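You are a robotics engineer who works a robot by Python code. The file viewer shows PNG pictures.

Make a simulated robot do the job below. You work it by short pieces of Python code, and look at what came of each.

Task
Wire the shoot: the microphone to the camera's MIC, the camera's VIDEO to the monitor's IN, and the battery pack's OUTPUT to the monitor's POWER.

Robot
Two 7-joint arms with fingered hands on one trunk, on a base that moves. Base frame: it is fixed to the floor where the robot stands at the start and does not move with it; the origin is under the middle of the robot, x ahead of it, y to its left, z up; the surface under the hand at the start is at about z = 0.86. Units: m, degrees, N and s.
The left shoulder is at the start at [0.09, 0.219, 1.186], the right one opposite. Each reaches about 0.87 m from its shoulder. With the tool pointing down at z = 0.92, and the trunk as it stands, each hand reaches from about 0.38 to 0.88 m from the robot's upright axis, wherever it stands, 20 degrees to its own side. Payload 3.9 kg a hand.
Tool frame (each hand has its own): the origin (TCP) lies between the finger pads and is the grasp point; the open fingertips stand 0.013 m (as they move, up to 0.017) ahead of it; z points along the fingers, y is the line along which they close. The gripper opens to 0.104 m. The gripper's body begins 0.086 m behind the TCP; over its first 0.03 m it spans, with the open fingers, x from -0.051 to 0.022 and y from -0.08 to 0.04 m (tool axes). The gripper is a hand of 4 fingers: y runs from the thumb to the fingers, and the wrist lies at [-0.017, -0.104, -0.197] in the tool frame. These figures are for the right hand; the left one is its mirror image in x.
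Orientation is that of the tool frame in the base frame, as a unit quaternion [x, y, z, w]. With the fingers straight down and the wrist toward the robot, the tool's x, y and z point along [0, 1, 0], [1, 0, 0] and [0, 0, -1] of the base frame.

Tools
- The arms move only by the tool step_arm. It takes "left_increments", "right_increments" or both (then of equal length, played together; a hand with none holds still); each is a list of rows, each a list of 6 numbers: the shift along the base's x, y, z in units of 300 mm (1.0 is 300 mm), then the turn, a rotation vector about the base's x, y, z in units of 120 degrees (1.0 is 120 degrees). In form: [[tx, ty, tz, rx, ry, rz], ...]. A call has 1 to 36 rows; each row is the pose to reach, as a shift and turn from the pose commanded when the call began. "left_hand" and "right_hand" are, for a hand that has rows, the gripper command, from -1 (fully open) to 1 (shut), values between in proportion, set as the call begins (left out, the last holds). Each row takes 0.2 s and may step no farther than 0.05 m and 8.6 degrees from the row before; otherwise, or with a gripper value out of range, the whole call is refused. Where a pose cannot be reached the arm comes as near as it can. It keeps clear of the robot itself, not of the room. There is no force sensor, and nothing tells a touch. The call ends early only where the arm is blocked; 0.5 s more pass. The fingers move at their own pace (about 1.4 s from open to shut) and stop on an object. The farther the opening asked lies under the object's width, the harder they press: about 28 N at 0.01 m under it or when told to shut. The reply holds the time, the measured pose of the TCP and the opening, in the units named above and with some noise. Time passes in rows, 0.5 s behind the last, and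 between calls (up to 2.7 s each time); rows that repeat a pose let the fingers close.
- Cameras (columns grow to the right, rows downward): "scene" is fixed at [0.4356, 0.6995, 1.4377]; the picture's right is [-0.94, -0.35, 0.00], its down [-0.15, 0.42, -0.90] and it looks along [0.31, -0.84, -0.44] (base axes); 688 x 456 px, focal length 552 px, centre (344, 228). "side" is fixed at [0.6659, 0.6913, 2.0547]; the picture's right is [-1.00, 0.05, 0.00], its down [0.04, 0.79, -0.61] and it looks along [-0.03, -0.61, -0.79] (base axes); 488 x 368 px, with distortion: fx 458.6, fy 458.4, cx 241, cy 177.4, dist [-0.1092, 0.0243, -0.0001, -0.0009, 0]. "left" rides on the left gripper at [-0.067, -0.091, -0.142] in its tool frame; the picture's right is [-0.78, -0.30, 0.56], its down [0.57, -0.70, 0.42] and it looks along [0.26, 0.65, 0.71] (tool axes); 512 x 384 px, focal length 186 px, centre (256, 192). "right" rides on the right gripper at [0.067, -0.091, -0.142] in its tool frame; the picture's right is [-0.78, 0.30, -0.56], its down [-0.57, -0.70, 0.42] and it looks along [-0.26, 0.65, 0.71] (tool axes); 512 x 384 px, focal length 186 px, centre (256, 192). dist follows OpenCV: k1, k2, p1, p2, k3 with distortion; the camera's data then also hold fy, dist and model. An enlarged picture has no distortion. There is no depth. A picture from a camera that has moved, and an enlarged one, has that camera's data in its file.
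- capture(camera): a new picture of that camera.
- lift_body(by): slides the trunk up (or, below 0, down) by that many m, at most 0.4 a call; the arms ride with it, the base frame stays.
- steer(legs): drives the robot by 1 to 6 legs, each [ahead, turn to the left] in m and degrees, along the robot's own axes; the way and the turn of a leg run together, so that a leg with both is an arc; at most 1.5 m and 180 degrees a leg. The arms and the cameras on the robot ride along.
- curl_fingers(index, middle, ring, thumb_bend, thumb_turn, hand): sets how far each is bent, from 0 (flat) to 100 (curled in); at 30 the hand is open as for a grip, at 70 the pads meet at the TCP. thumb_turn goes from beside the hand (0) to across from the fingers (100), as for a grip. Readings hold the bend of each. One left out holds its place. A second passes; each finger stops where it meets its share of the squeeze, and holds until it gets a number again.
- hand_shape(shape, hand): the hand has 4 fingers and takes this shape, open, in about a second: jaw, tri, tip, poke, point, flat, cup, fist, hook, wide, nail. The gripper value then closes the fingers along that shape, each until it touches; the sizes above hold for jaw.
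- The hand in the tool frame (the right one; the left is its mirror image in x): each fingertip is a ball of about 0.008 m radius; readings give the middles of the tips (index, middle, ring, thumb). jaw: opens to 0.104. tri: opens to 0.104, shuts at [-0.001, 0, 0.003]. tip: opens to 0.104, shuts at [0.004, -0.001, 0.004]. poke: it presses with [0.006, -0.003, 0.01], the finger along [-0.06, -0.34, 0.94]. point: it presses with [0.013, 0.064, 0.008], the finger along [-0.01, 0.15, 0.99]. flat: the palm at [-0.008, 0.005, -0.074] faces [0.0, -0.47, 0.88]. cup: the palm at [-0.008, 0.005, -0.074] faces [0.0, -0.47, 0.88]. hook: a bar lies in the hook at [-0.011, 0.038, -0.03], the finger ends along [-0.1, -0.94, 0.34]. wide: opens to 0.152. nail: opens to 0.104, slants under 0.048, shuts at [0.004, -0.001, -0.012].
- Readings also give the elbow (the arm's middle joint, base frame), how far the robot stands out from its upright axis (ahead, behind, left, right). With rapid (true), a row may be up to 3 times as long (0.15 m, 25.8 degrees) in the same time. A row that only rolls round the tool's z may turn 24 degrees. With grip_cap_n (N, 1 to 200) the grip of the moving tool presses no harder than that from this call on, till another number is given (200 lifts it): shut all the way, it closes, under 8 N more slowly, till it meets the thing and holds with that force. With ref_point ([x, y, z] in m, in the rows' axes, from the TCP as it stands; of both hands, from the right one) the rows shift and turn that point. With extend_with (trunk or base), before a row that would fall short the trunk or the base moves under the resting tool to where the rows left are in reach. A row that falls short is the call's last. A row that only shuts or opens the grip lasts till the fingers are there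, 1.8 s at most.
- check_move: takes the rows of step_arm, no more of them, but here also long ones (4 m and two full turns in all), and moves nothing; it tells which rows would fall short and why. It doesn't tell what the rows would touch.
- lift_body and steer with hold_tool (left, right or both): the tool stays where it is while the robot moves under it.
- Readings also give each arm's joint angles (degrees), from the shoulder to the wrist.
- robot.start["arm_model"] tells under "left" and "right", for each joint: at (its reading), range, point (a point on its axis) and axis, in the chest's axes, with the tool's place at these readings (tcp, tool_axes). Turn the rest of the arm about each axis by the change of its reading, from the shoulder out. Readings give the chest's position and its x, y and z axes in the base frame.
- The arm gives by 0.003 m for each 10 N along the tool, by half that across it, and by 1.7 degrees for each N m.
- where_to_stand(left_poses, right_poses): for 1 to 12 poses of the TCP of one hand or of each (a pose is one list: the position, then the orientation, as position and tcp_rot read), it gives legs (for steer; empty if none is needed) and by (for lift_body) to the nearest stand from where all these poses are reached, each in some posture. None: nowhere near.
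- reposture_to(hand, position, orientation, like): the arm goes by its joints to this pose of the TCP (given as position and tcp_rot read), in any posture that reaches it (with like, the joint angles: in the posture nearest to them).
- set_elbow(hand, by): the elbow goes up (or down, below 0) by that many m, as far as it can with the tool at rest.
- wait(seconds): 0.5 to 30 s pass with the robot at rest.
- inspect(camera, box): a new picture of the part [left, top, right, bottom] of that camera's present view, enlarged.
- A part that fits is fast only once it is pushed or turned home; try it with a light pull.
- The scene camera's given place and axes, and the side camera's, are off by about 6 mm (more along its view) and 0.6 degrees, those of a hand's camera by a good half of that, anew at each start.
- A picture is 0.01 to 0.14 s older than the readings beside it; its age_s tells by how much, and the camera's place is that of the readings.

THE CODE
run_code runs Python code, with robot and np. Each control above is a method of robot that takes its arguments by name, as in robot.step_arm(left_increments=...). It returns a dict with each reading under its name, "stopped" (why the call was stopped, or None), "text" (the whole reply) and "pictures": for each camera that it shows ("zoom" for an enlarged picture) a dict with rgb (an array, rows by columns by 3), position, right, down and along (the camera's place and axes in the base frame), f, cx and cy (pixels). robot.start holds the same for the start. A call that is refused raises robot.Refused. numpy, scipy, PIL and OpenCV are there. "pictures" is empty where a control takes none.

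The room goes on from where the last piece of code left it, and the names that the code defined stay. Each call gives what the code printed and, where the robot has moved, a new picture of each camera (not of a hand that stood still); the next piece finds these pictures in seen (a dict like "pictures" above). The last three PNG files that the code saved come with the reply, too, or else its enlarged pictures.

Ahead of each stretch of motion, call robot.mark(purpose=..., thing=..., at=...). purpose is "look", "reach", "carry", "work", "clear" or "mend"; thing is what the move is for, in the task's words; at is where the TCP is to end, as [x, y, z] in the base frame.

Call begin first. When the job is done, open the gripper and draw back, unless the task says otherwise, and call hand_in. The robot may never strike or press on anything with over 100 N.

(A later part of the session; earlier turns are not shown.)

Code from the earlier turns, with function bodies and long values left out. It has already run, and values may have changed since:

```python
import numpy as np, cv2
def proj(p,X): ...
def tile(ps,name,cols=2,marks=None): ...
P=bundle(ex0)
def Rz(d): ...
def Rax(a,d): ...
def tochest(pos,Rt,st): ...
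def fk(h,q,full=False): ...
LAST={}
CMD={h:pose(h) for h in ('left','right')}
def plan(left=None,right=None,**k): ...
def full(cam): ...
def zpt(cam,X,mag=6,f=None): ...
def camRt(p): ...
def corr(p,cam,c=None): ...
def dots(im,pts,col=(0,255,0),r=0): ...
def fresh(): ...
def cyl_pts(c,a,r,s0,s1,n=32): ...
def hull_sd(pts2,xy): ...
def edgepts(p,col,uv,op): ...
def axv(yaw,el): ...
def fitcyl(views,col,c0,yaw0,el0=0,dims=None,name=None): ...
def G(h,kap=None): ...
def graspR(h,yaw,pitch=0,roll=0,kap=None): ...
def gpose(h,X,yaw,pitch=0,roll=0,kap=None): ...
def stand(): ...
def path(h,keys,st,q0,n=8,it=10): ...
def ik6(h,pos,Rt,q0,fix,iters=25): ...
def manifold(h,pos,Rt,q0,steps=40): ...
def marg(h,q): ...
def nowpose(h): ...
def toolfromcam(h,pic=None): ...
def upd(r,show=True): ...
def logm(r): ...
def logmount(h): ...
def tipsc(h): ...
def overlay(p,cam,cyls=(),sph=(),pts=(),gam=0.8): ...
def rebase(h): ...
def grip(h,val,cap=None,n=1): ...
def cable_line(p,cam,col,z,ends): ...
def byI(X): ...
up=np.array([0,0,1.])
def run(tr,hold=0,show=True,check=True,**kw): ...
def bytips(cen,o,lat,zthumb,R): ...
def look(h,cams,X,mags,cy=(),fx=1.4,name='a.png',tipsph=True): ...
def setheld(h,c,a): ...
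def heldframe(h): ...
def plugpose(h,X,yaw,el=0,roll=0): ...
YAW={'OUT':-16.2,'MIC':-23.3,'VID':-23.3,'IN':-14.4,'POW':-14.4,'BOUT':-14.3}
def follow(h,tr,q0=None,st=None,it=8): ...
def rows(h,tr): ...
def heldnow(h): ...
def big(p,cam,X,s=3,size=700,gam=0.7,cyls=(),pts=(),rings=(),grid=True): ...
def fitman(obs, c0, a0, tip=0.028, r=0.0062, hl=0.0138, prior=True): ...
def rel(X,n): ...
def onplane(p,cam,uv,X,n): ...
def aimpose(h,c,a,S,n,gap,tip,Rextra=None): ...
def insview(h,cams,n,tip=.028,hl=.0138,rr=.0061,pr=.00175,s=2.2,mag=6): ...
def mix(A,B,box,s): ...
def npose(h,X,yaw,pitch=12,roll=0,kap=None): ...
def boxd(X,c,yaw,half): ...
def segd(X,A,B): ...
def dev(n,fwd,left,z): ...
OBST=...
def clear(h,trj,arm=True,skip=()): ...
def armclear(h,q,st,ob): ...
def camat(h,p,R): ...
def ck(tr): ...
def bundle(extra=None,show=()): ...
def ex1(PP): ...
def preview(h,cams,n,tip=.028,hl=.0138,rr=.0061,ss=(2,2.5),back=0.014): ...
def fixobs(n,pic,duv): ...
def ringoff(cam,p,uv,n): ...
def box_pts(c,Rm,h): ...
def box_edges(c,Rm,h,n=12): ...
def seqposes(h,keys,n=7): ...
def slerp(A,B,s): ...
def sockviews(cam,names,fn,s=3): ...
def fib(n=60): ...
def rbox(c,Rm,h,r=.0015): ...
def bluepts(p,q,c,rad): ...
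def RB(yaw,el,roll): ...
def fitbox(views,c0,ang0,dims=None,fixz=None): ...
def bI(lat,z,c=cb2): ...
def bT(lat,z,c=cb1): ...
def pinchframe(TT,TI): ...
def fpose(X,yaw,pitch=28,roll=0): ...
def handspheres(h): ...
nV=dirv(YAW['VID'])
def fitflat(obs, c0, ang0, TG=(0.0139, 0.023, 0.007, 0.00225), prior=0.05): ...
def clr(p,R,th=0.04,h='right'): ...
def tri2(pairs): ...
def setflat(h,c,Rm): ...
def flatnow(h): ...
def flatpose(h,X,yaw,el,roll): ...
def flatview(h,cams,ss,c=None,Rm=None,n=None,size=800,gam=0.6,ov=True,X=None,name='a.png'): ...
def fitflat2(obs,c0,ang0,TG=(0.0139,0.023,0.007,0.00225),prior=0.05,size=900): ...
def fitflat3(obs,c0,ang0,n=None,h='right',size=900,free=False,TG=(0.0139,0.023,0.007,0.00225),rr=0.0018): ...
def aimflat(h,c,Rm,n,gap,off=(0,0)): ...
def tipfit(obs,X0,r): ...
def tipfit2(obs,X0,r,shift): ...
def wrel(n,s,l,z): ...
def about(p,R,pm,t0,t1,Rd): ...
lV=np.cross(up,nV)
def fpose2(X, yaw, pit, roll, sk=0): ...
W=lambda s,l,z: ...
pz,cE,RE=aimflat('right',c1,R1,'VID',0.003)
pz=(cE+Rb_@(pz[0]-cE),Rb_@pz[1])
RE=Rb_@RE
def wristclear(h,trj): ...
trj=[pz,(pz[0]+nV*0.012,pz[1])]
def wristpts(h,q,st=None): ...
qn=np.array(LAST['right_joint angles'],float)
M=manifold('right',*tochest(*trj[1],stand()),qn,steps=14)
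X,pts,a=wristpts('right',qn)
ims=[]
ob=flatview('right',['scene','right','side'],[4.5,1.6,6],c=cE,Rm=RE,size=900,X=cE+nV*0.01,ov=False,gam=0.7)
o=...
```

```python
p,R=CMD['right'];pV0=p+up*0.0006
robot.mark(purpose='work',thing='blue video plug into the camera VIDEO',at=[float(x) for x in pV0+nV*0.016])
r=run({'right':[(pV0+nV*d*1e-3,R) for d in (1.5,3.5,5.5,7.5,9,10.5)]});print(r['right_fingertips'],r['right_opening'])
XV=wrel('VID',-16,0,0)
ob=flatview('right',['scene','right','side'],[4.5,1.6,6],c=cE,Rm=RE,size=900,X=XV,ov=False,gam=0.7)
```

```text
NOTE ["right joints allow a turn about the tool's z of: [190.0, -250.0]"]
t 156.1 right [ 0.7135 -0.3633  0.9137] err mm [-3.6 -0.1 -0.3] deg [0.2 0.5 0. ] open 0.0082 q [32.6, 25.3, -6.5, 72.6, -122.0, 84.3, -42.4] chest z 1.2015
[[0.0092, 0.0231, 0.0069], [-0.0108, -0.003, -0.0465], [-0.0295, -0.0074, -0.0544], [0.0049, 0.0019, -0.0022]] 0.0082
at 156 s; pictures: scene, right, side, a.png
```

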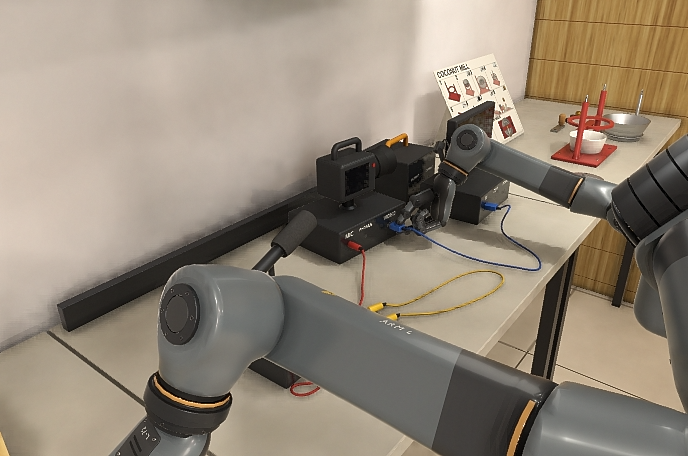

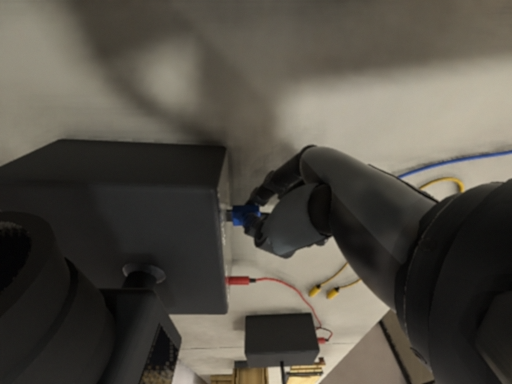

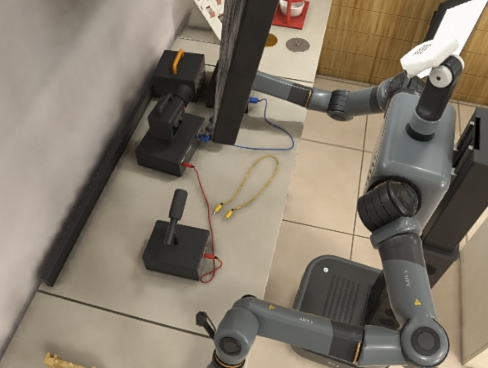

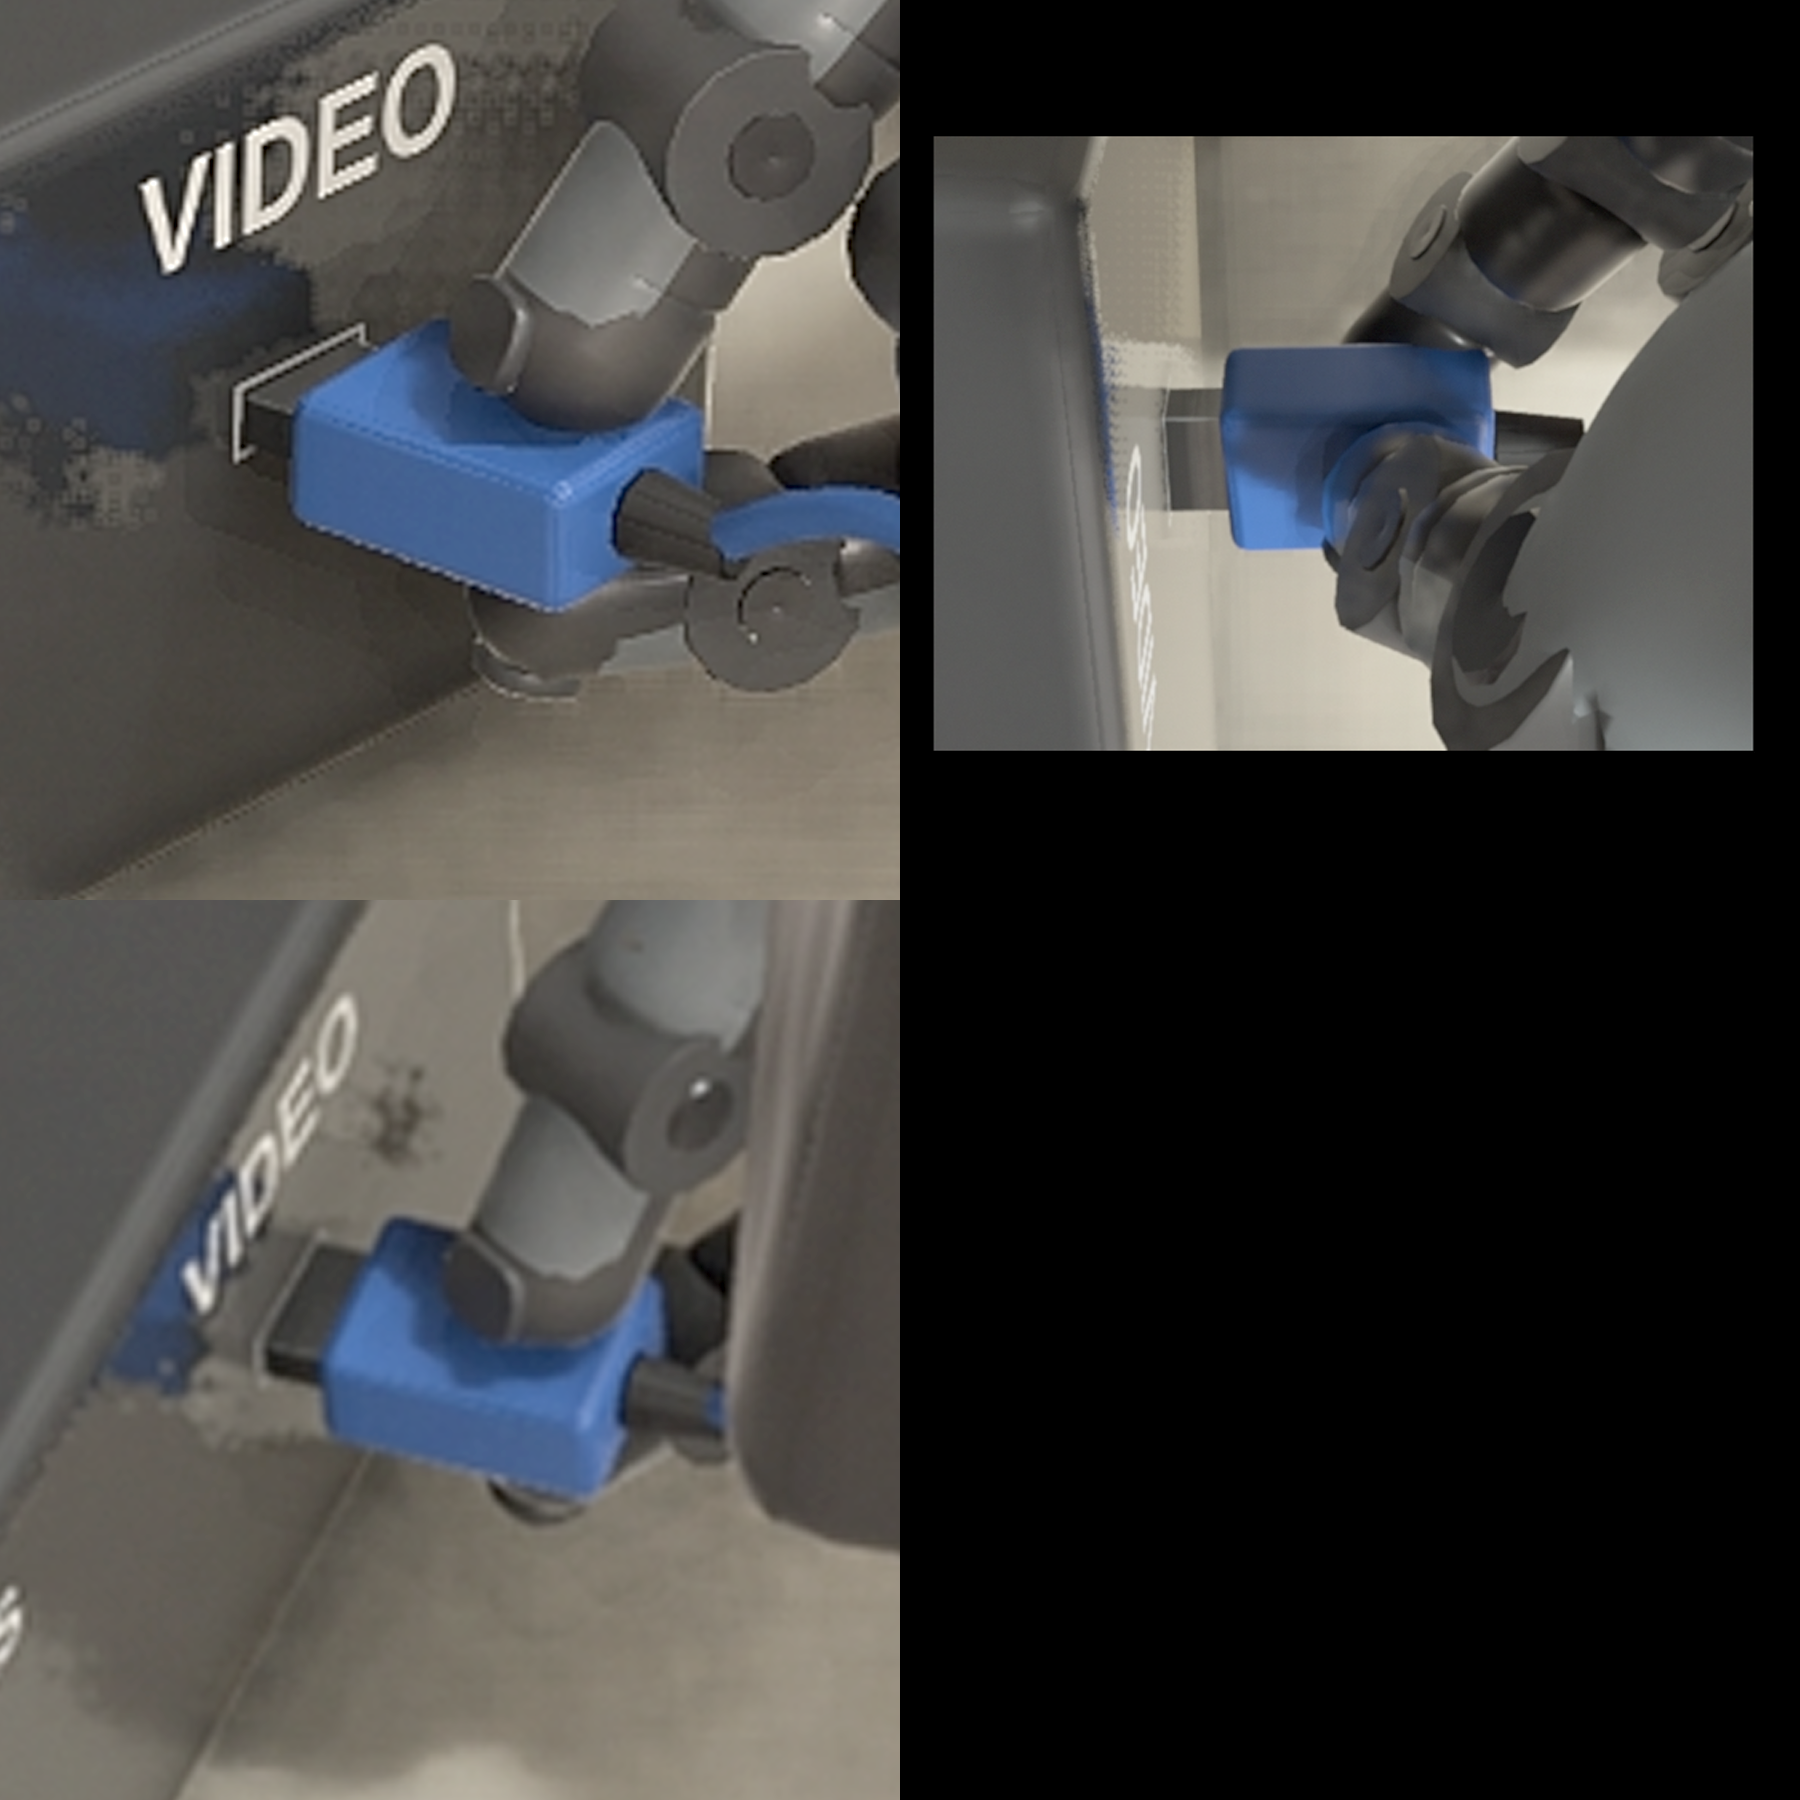

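```python
R=CMD['right'][1]
r=run({'right':[(pV0+nV*d*1e-3+up*z*1e-3,R) for d,z in ((11.3,1.5),(11.8,1.5),(12.3,-1.5),(12.7,-1.5),(13.1,1.0),(13.5,0))]});print(r['right_fingertips'],r['right_opening'])
ob=flatview('right',['scene','right','side'],[4.5,1.6,6],c=cE,Rm=RE,size=900,X=XV,ov=False,gam=0.7)
```

```text
NOTE ["right joints allow a turn about the tool's z of: [190.0, -250.0]"]
t 157.8 right [ 0.7206 -0.3645  0.9149] err mm [ 0.8 -0.1  0.9] deg [0.2 0.4 0.1] open 0.006 q [33.4, 25.2, -6.6, 71.5, -121.9, 84.0, -42.8] chest z 1.2004
[[0.0088, 0.0211, 0.007], [-0.0108, -0.003, -0.0465], [-0.0295, -0.0074, -0.0544], [0.0045, 0.0009, 0.0007]] 0.006
at 158 s; pictures: scene, right, side, a.png
```

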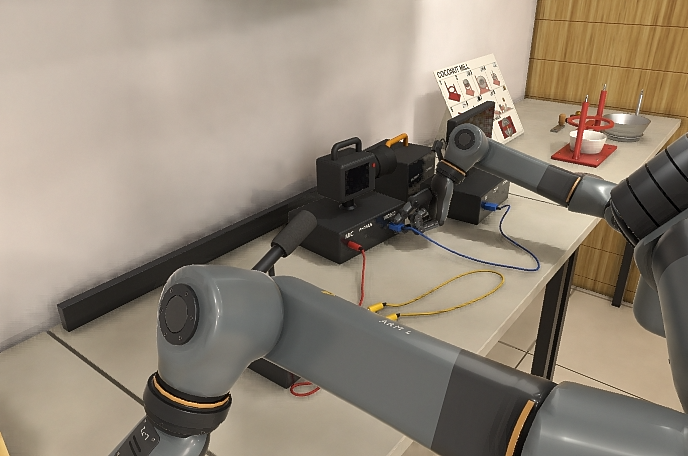

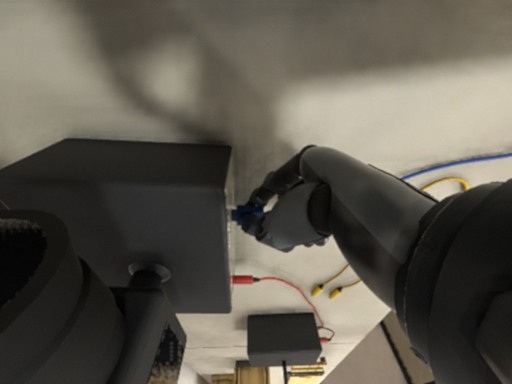

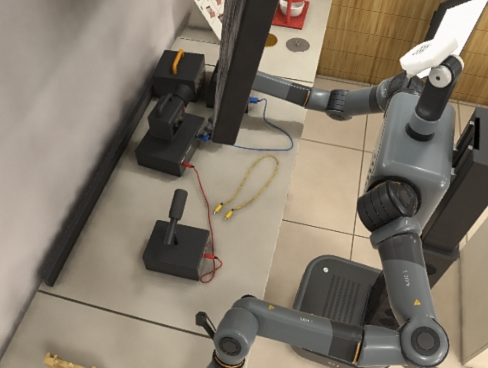

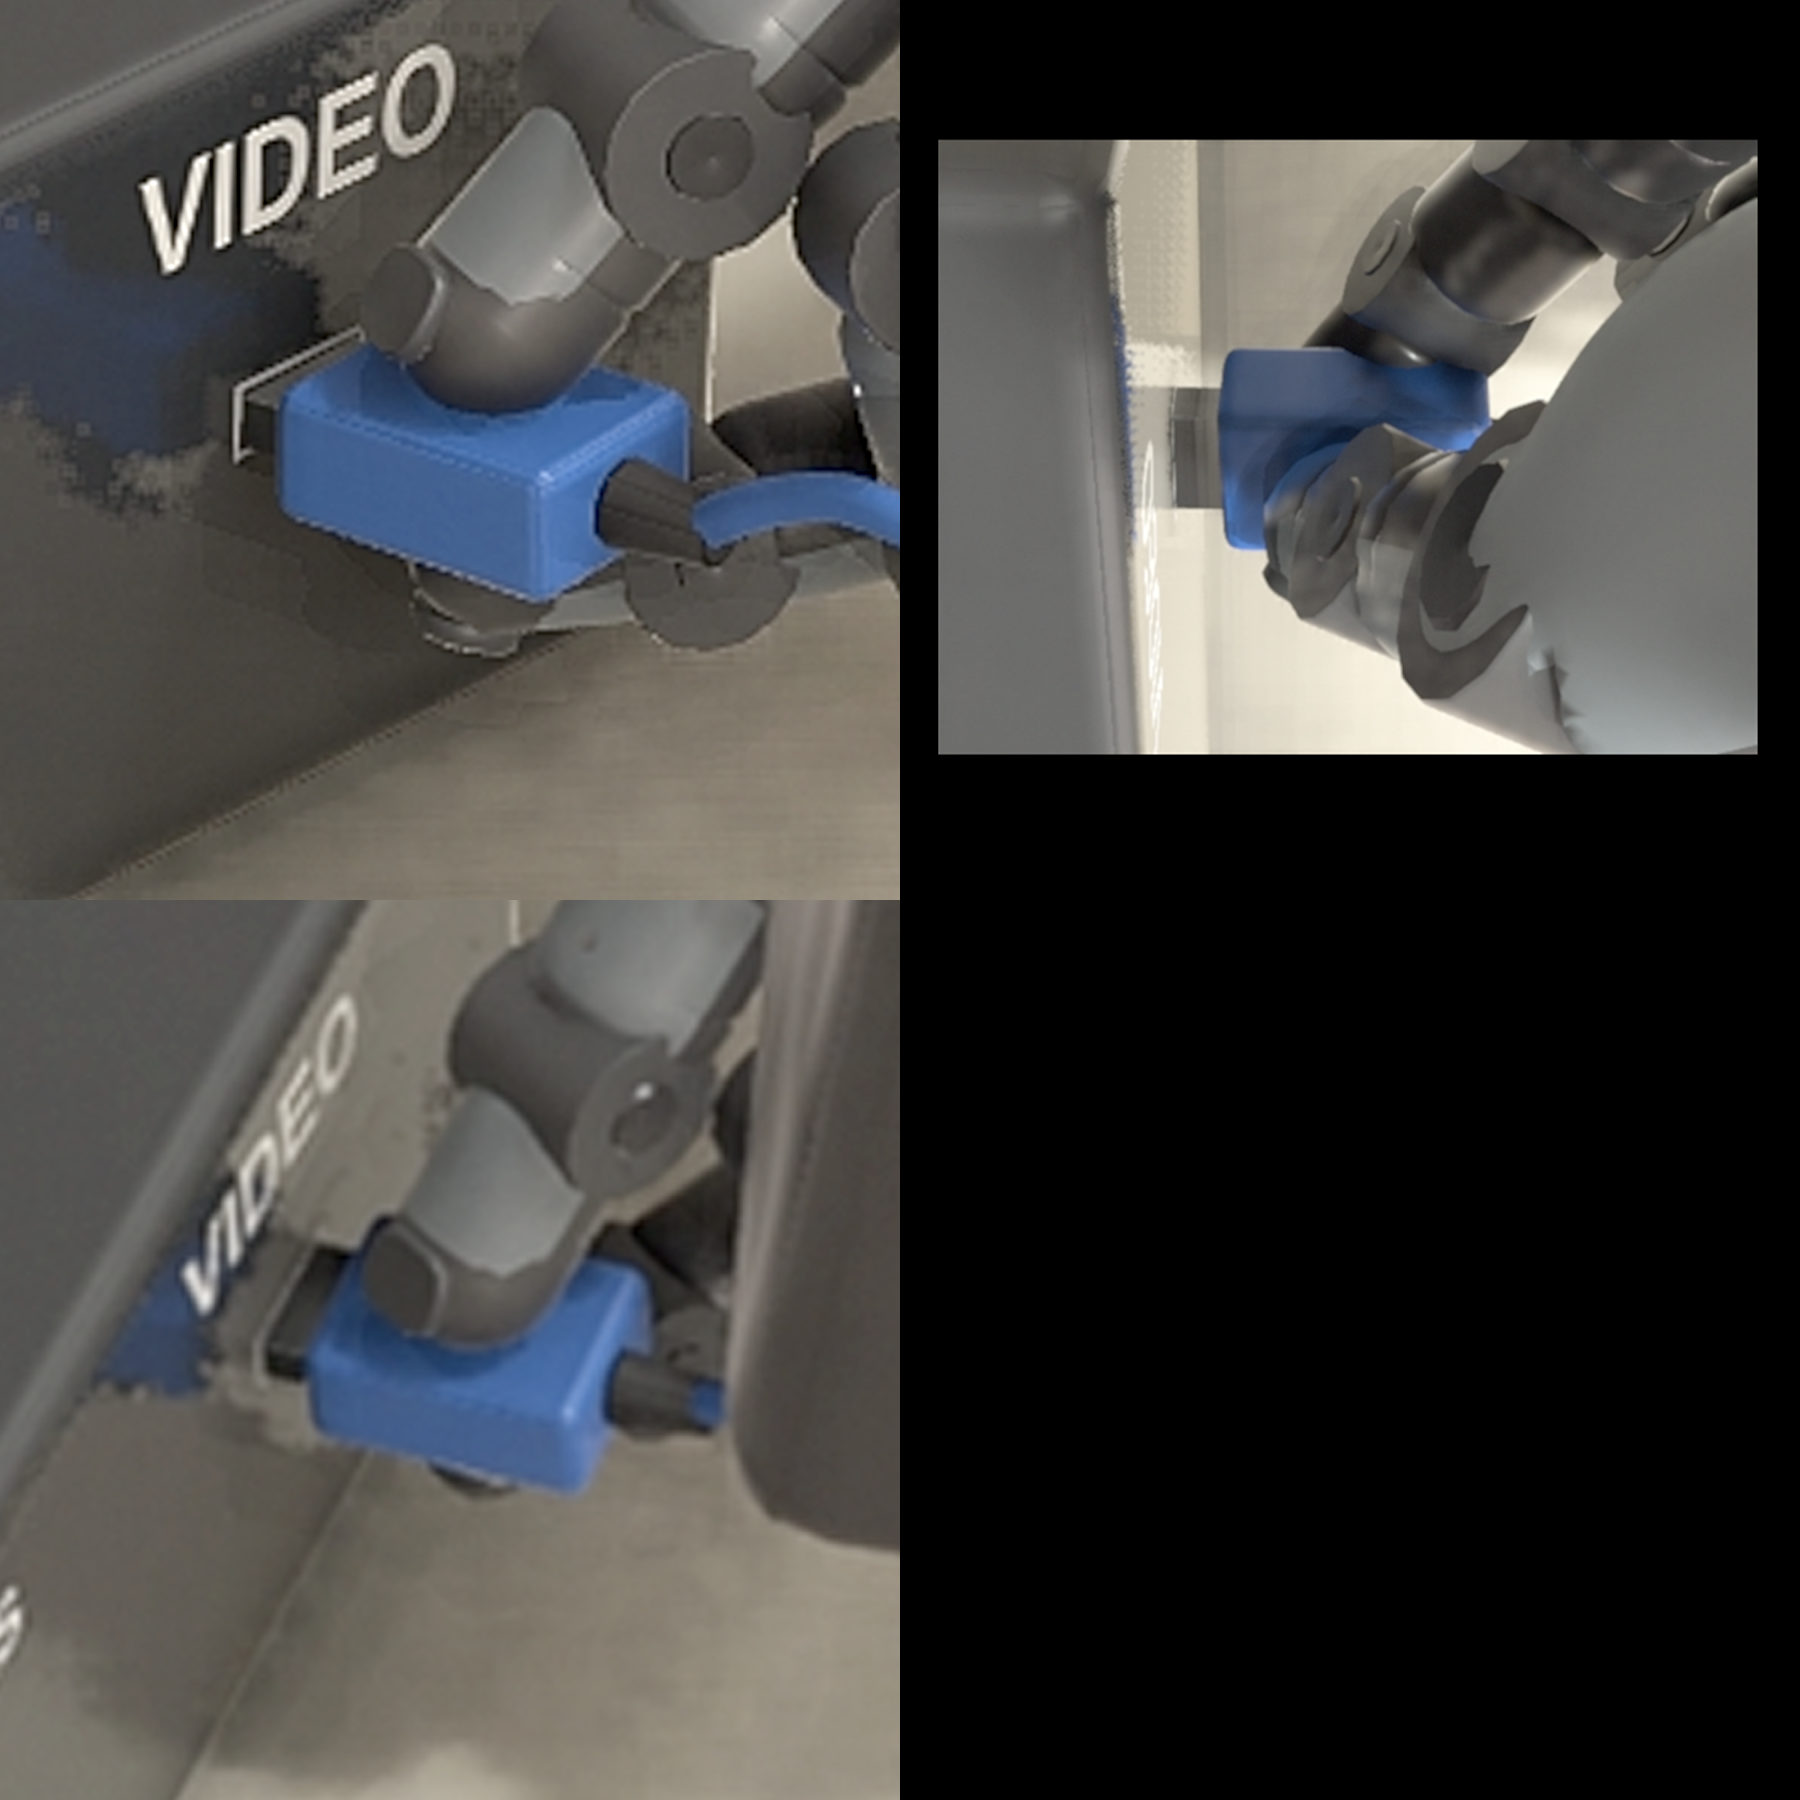

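```python
r=robot.curl_fingers(index=55,thumb_bend=69,hand='right');upd(r,False);print(r['right_fingertips'])
XV=wrel('VID',-20,0,-2)
ob=flatview('right',['scene','right','side'],[4.5,1.6,6],c=cE,Rm=RE,size=900,X=XV,ov=False,gam=0.7)
T=tipsc('right');print([rel(t,'VID') for t in T])
```

```text
[[0.0084, 0.0268, 0.0028], [-0.0108, -0.003, -0.0465], [-0.0295, -0.0074, -0.0544], [0.0043, -0.0116, 0.0027]]
[array([-22.2,  -8.7, -13.3]), array([-53.4, -31.6,  33.5]), array([-71.2, -26.4,  43. ]), array([-13.8,   0.7,  23.2])]
at 159 s; pictures: scene, right, side, a.png
```

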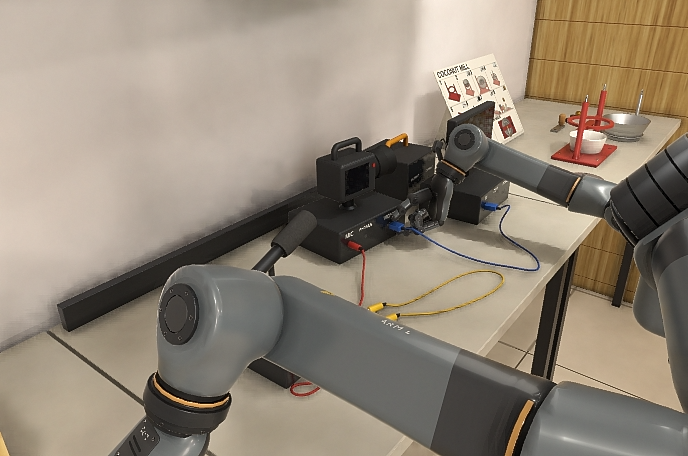

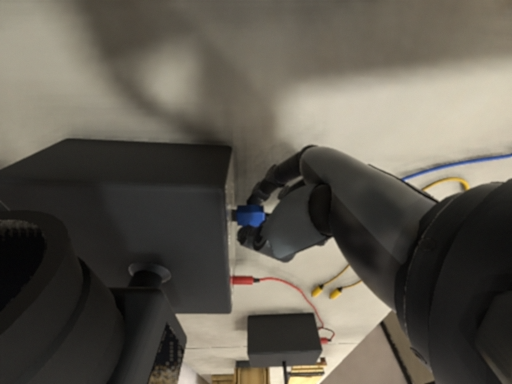

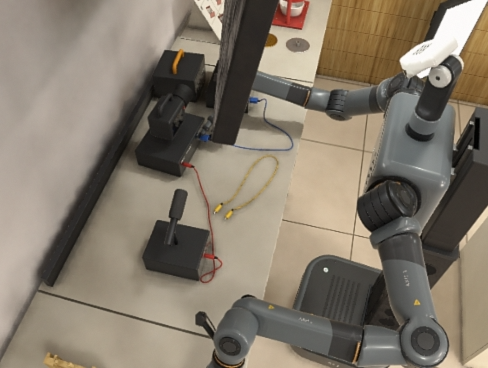

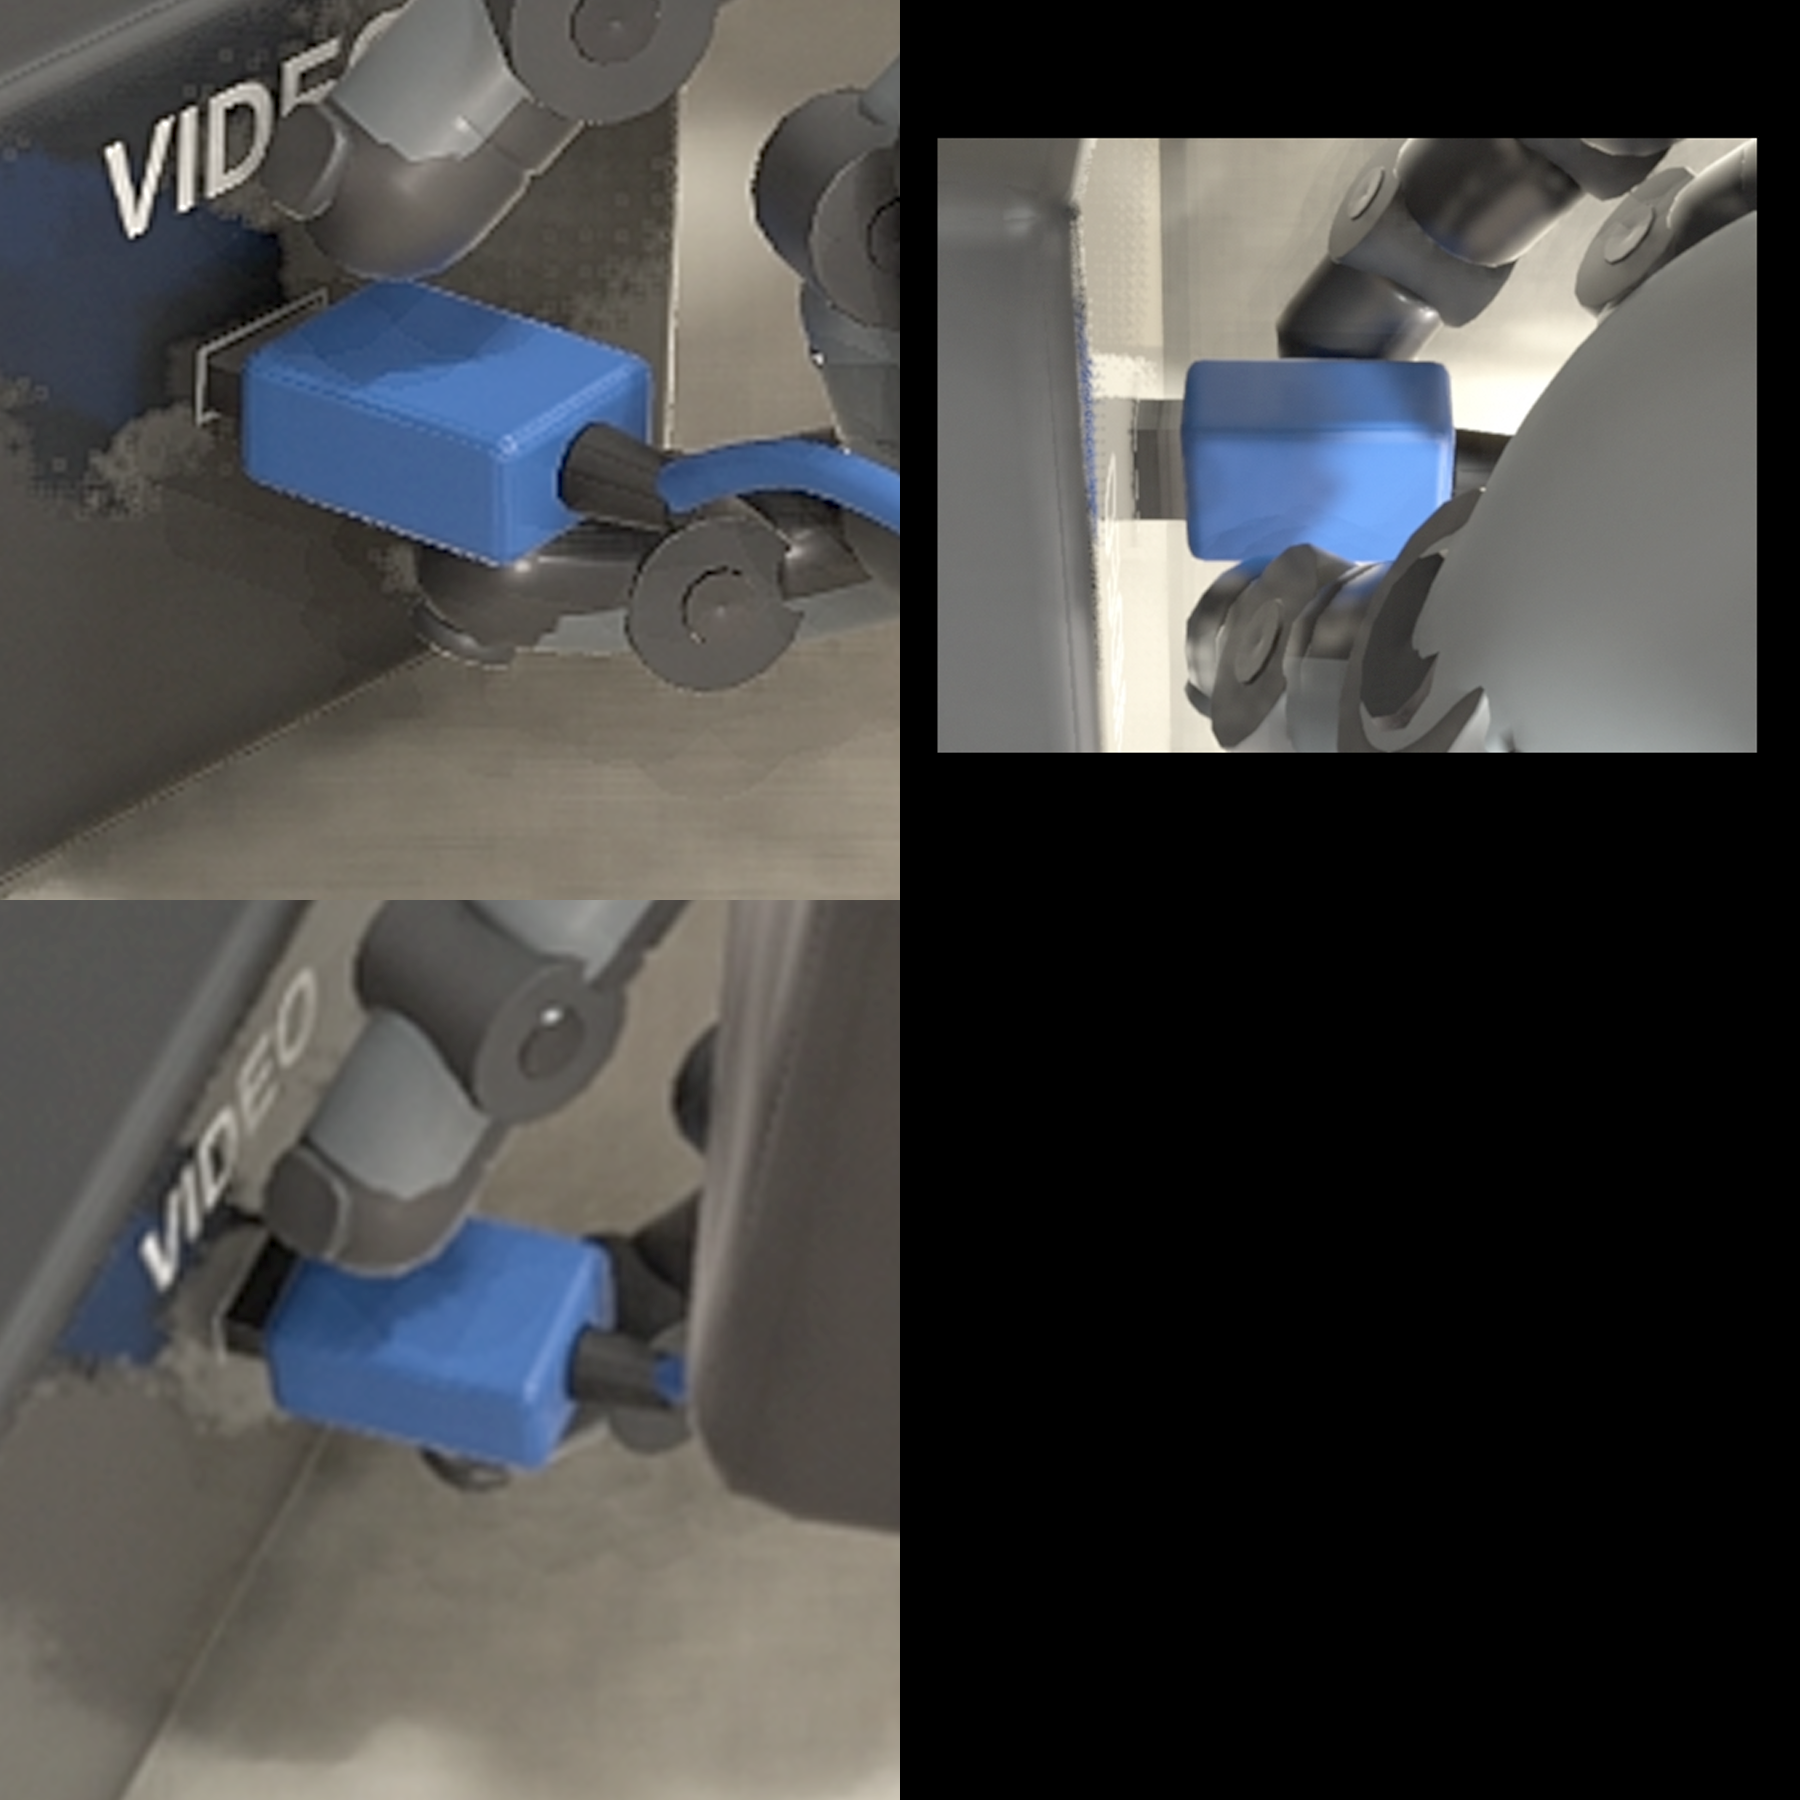

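```python
o=[ob[0]+({'edge':[(245,390),(244,450),(280,488),(380,527),(480,563),(540,547),(651,395),(290,330),(360,290),(450,286),(600,343)]},),
   ob[1]+({'edge':[(1215,361),(1320,361),(1420,362),(1451,400),(1184,400),(1187,520),(1215,559)]},),
   ob[2]+({'edge':[(270,1375),(290,1285),(305,1419),(420,1446),(515,1468),(556,1445),(500,1222),(585,1243),(611,1290)]},)]
c1,R1=fitflat3(o,wrel('VID',-19,0,0),[YAW['VID'],0,179],'VID');print(rel(c1,'VID'),'rear',rel(c1-R1[:,0]*0.0138,'VID'))
p,R=CMD['right'];pm=toolfromcam('right')[0]+(-nV*1.5+lV*1-up*1)*1e-3
ti=wrel('VID',-23.5,-7.6,-14.3)
w1=about(p,R,pm,ti,wrel('VID',-33,-9,-15.5),Rax(nV,-4));w2=about(p,R,pm,ti,wrel('VID',-43,-12.5,-10),Rax(nV,-9));w3=about(p,R,pm,ti,wrel('VID',-42,-11.3,0.3),Rax(nV,-10))
tr=plan(right=[w1,w2,w3],vmax=0.009,wmax=4);f=clear('right',tr['right'])
pe=(w3[0]+nV*0.008,w3[1]);print(clr(*pe),OBST['screen'](wristpts('right',follow('right',tr['right']+[pe])[-1][0])[0]).min())
```

```text
[ 0.7219 -0.3653  0.8997] [-21.5   0.4 175.6] camshift [-2.4  1.3  0.1] dims [-0. -0.  0.] 
res [-0.35 -0.19 -0.04  0.06 -0.07  0.11  0.05  0.19 -0.16  0.25  0.06 -0.03
  0.02 -0.04  0.04  0.04  0.02 -0.06  0.16  0.16  0.31  0.06 -0.17 -0.04
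 -0.2  -0.13 -0.18 -0.01 -0.    0.01 -0.24  0.13  0.01 -0.01 -0.03  0.02]
sd [0.11 0.32 0.23 0.56 0.58 1.04]
tip rel [3.8 0.4 0.7]
[-19.2  -0.3   0.5] rear [-33.   -0.7   0.4]
{'cambox': (0.013, 1, 6), 'screen': (0.01, 1, 0), 'table': (0.011, 1, 3)} min joint margin 33
{'cambox': [(0.021, 5), (0.022, 6), (0.022, 4)], 'screen': [(0.031, 0), (0.047, 1), (0.05, 20)], 'table': [(0.029, 3), (0.032, 4), (0.035, 2)]} 0.00894207315678862
at 159 s; pictures: none, as the robot has not moved
```

```python
robot.mark(purpose='reach',thing='back of the blue video plug at VIDEO',at=[float(x) for x in w3[0]])
r=run(tr)
XV=wrel('VID',-28,-3,0)
ob=flatview('right',['scene','right','side'],[4.5,1.6,6],c=cE,Rm=RE,size=900,X=XV,ov=False,gam=0.7)
T=tipsc('right');print([rel(t,'VID') for t in T])
```

```text
NOTE ["right joints allow a turn about the tool's z of: [180.0, -250.0]"]
t 160.7 right [ 0.7032 -0.3565  0.9257] err mm [ 0.  -0.3 -1.2] deg [-0.   0.4 -0.1] open 0.0237 q [34.0, 27.8, -10.4, 80.2, -128.7, 89.5, -35.4] chest z 1.2006
[array([-40.6, -13.4,   2.3]), array([-72. , -27.6,  52.2]), array([-89.8, -20.8,  60.6]), array([-31.9,   2.9,  35.5])]
at 161 s; pictures: scene, right, side, a.png
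```

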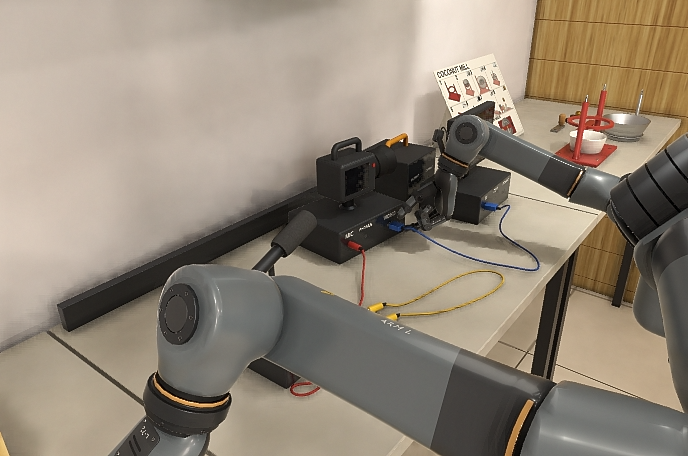

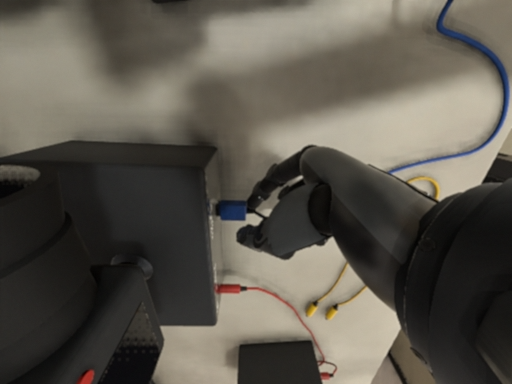

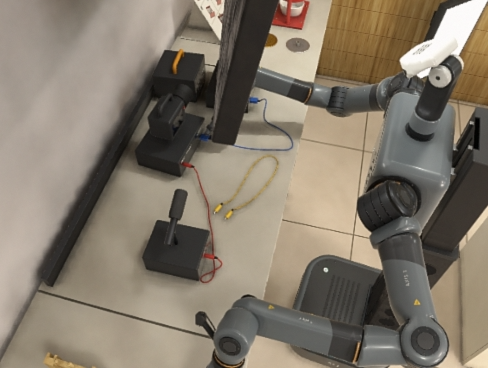

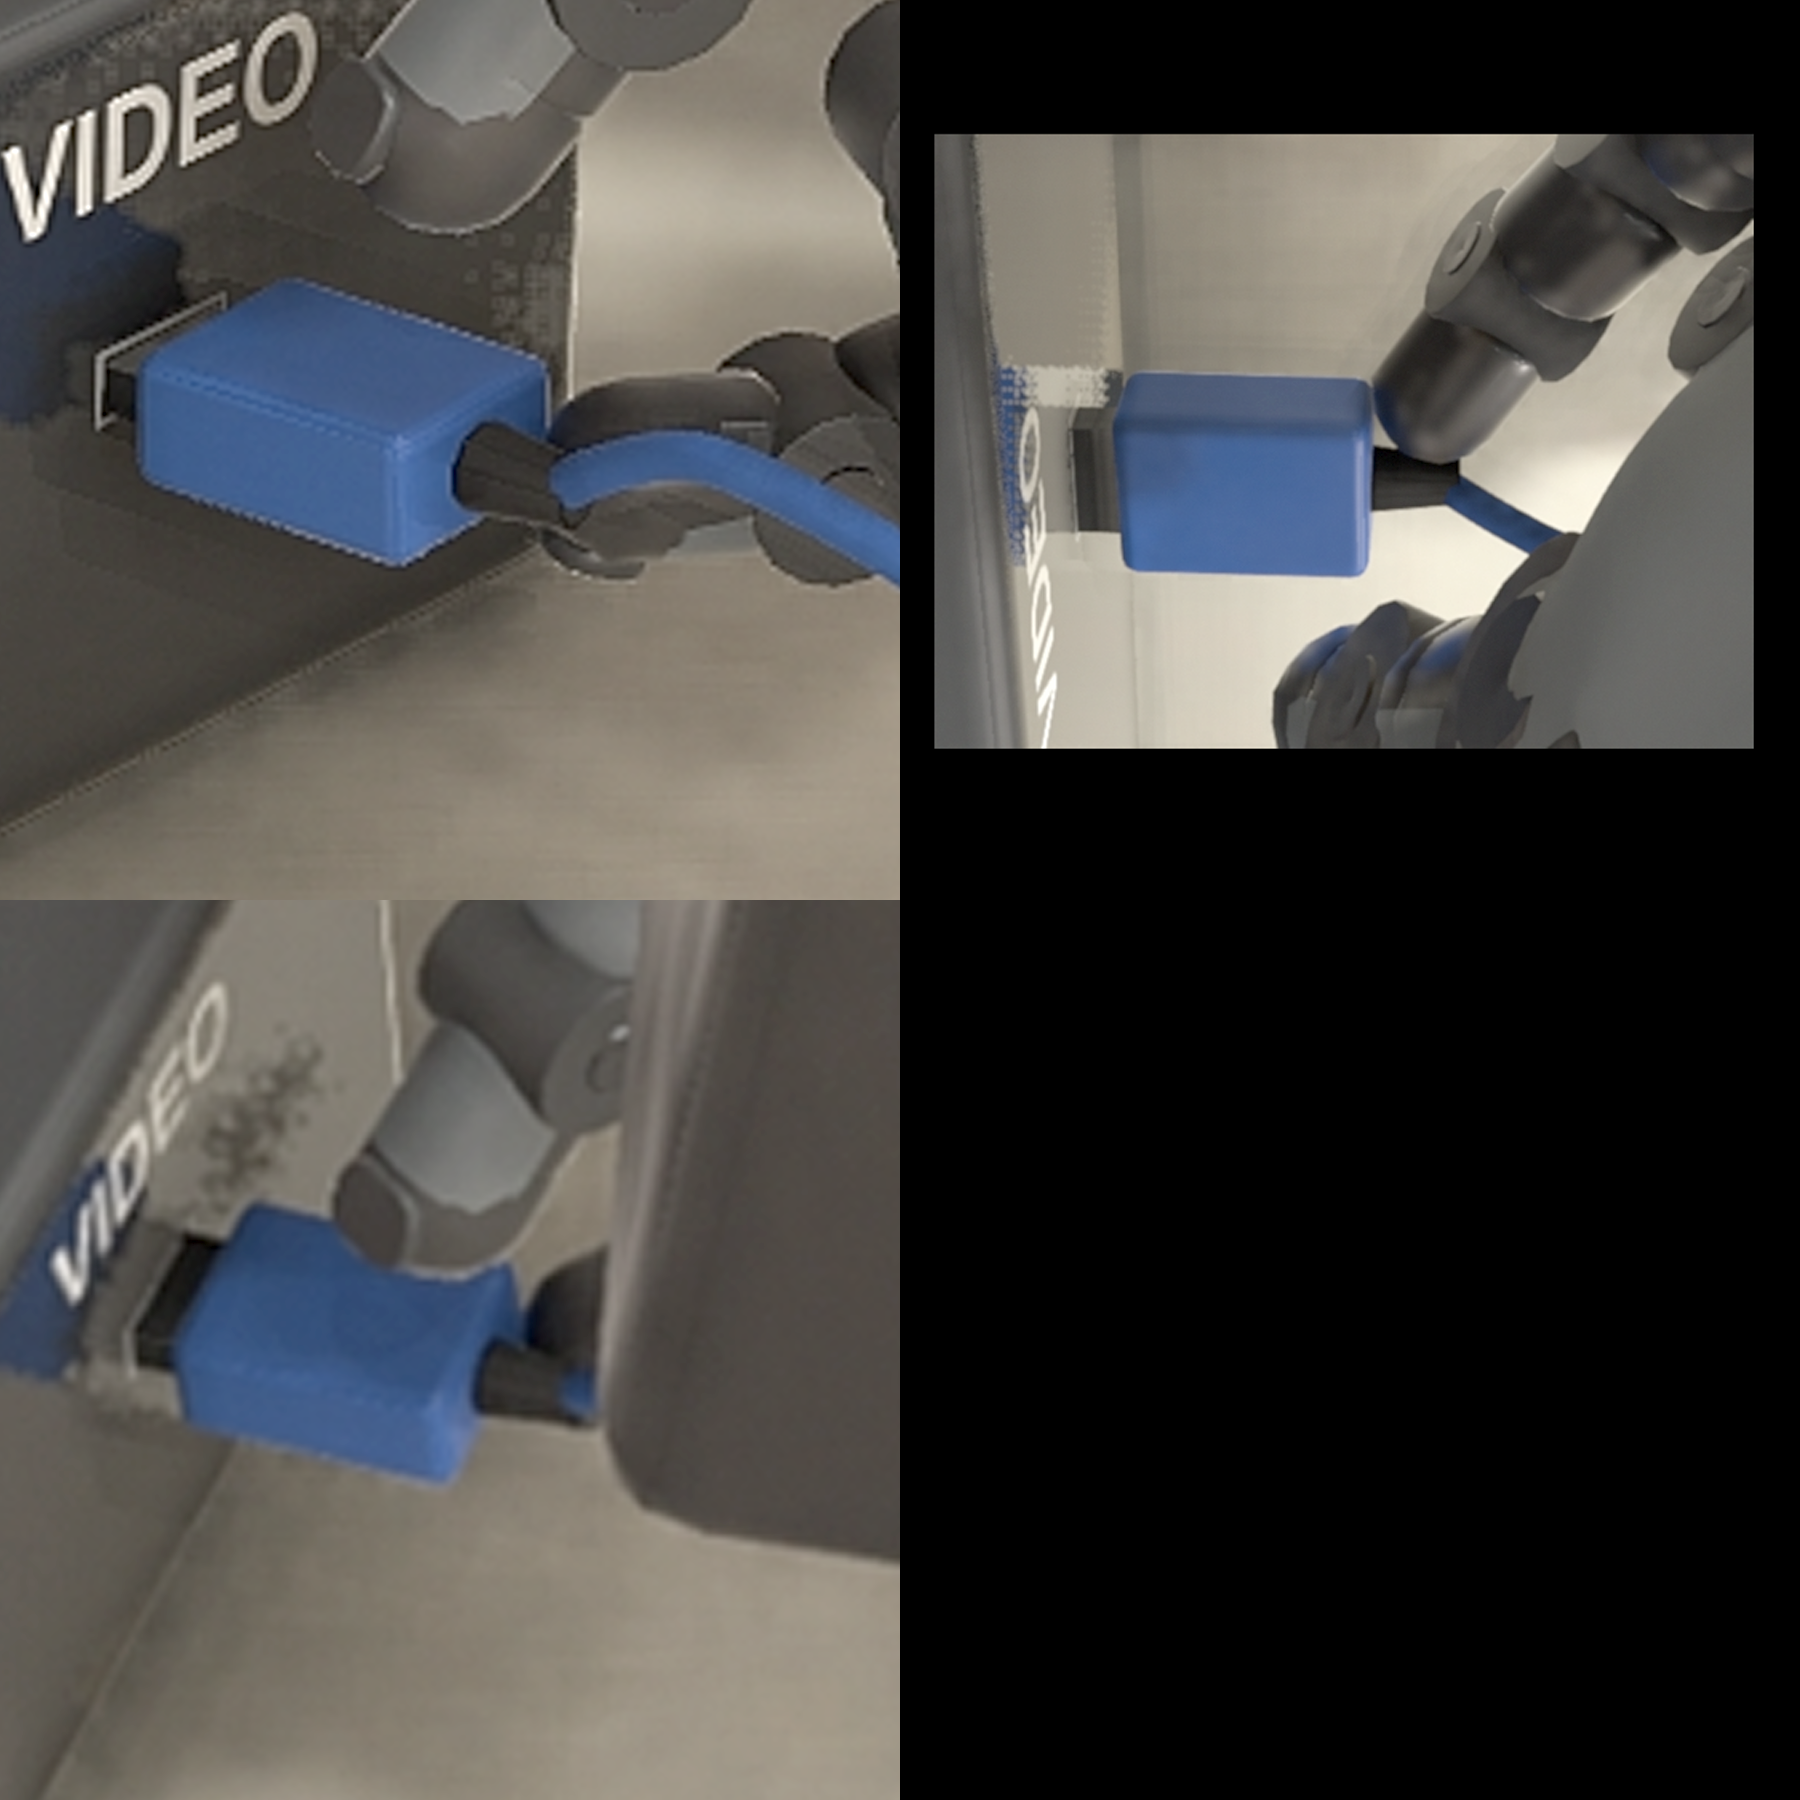

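```python
o=[ob[0]+({'edge':[(141,395),(139,455),(175,491),(280,529),(380,564),(440,547),(547,395),(190,330),(255,291),(350,291),(500,344)]},),
   ob[1]+({'edge':[(1150,373),(1250,375),(1345,379),(1372,420),(1369,545),(1340,576),(1250,573),(1150,570),(1120,530),(1116,420)]},),
   ob[2]+({'edge':[(180,1385),(205,1290),(235,1232),(215,1435),(330,1462),(425,1485),(466,1455),(290,1208),(520,1300)]},)]
c1,R1=fitflat3(o,c1,[YAW['VID'],0,177],'VID');print(rel(c1,'VID'),'rear',rel(c1-R1[:,0]*0.0138,'VID'))
```

```text
[ 0.722  -0.3647  0.9002] [-22.2  -0.9 175.3] camshift [-2.3  1.8 -0.8] dims [ 0.   -0.01  0.  ] 
res [-0.44 -0.07 -0.07 -0.03 -0.09  0.31  0.03  0.21  0.04  0.1  -0.01 -0.05
  0.03 -0.13  0.1   0.07  0.02 -0.07 -0.13  0.23 -0.03 -0.01  0.13 -0.02
  0.24  0.07 -0.01 -0.18 -0.22 -0.19  0.    0.01  0.01 -0.23  0.18 -0.08
  0.01 -0.06  0.02]
sd [0.1  0.31 0.23 0.49 0.56 1.1 ]
tip rel [3.6 0.8 0.7]
[-19.4   0.4   1.1] rear [-33.2   0.1   1.3]
at 161 s; pictures: none, as the robot has not moved
```

```python
sh=np.array([-2.3,1.8,-0.8])*1e-3
Ti=tipfit2([ob[0]+([(556,420),(580,393),(610,379)],),ob[1]+([(1374,400),(1385,435),(1440,462),(1480,448)],),ob[2]+([(526,1325),(535,1285)],)],T[0],.0068,sh);print('index',rel(Ti,'VID'),rel(T[0],'VID'))
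```

```text
shift [ 1.6  3.1 -1.7] [-0.42 -0.23  0.    0.18  0.09 -0.01  0.3   0.03  0.46  0.13  0.25 -0.14]
index [-40.3  -9.9   0.6] [-40.6 -13.4   2.3]
at 161 s; pictures: none, as the robot has not moved
```

```python
p,R=CMD['right'];pV1=p.copy()
robot.mark(purpose='work',thing='press the blue video plug home in VIDEO',at=[float(x) for x in p+nV*0.012])
r=run({'right':[(p+(nV*d+lV*l+up*z)*1e-3,R) for d,l,z in ((1.5,0,0.4),(3,0.2,0.8),(4.5,0.4,1.2),(6,0.6,1.6),(7.5,0.7,1.9),(9,0.8,2.0))]});print(r['right_fingertips'])
XV=wrel('VID',-20,-2,0)
ob=flatview('right',['scene','right','side'],[4.5,1.6,6],c=cE,Rm=RE,size=900,X=XV,n='VID',ov=False,gam=0.7)
print([np.round((proj(corr(p_,c_),P['VID'])-proj(corr(p_,c_),XV))*s+450) for (c_,p_,f_),s in zip(ob,[4.5,1.6,6])])
```

```text
NOTE ["right joints allow a turn about the tool's z of: [190.0, -250.0]"]
t 162.4 right [ 0.7061 -0.36    0.929 ] err mm [-5.7 -0.9  0.1] deg [-0.   1.  -0.4] open 0.0232 q [35.5, 27.7, -10.5, 78.1, -128.6, 89.9, -35.6] chest z 1.2006
[[0.0096, 0.0265, 0.0037], [-0.0108, -0.003, -0.0465], [-0.0295, -0.0074, -0.0544], [0.0044, -0.011, 0.0038]]
[array([246., 385.]), array([275., 461.]), array([247., 410.])]
at 163 s; pictures: scene, right, side, a.png
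```

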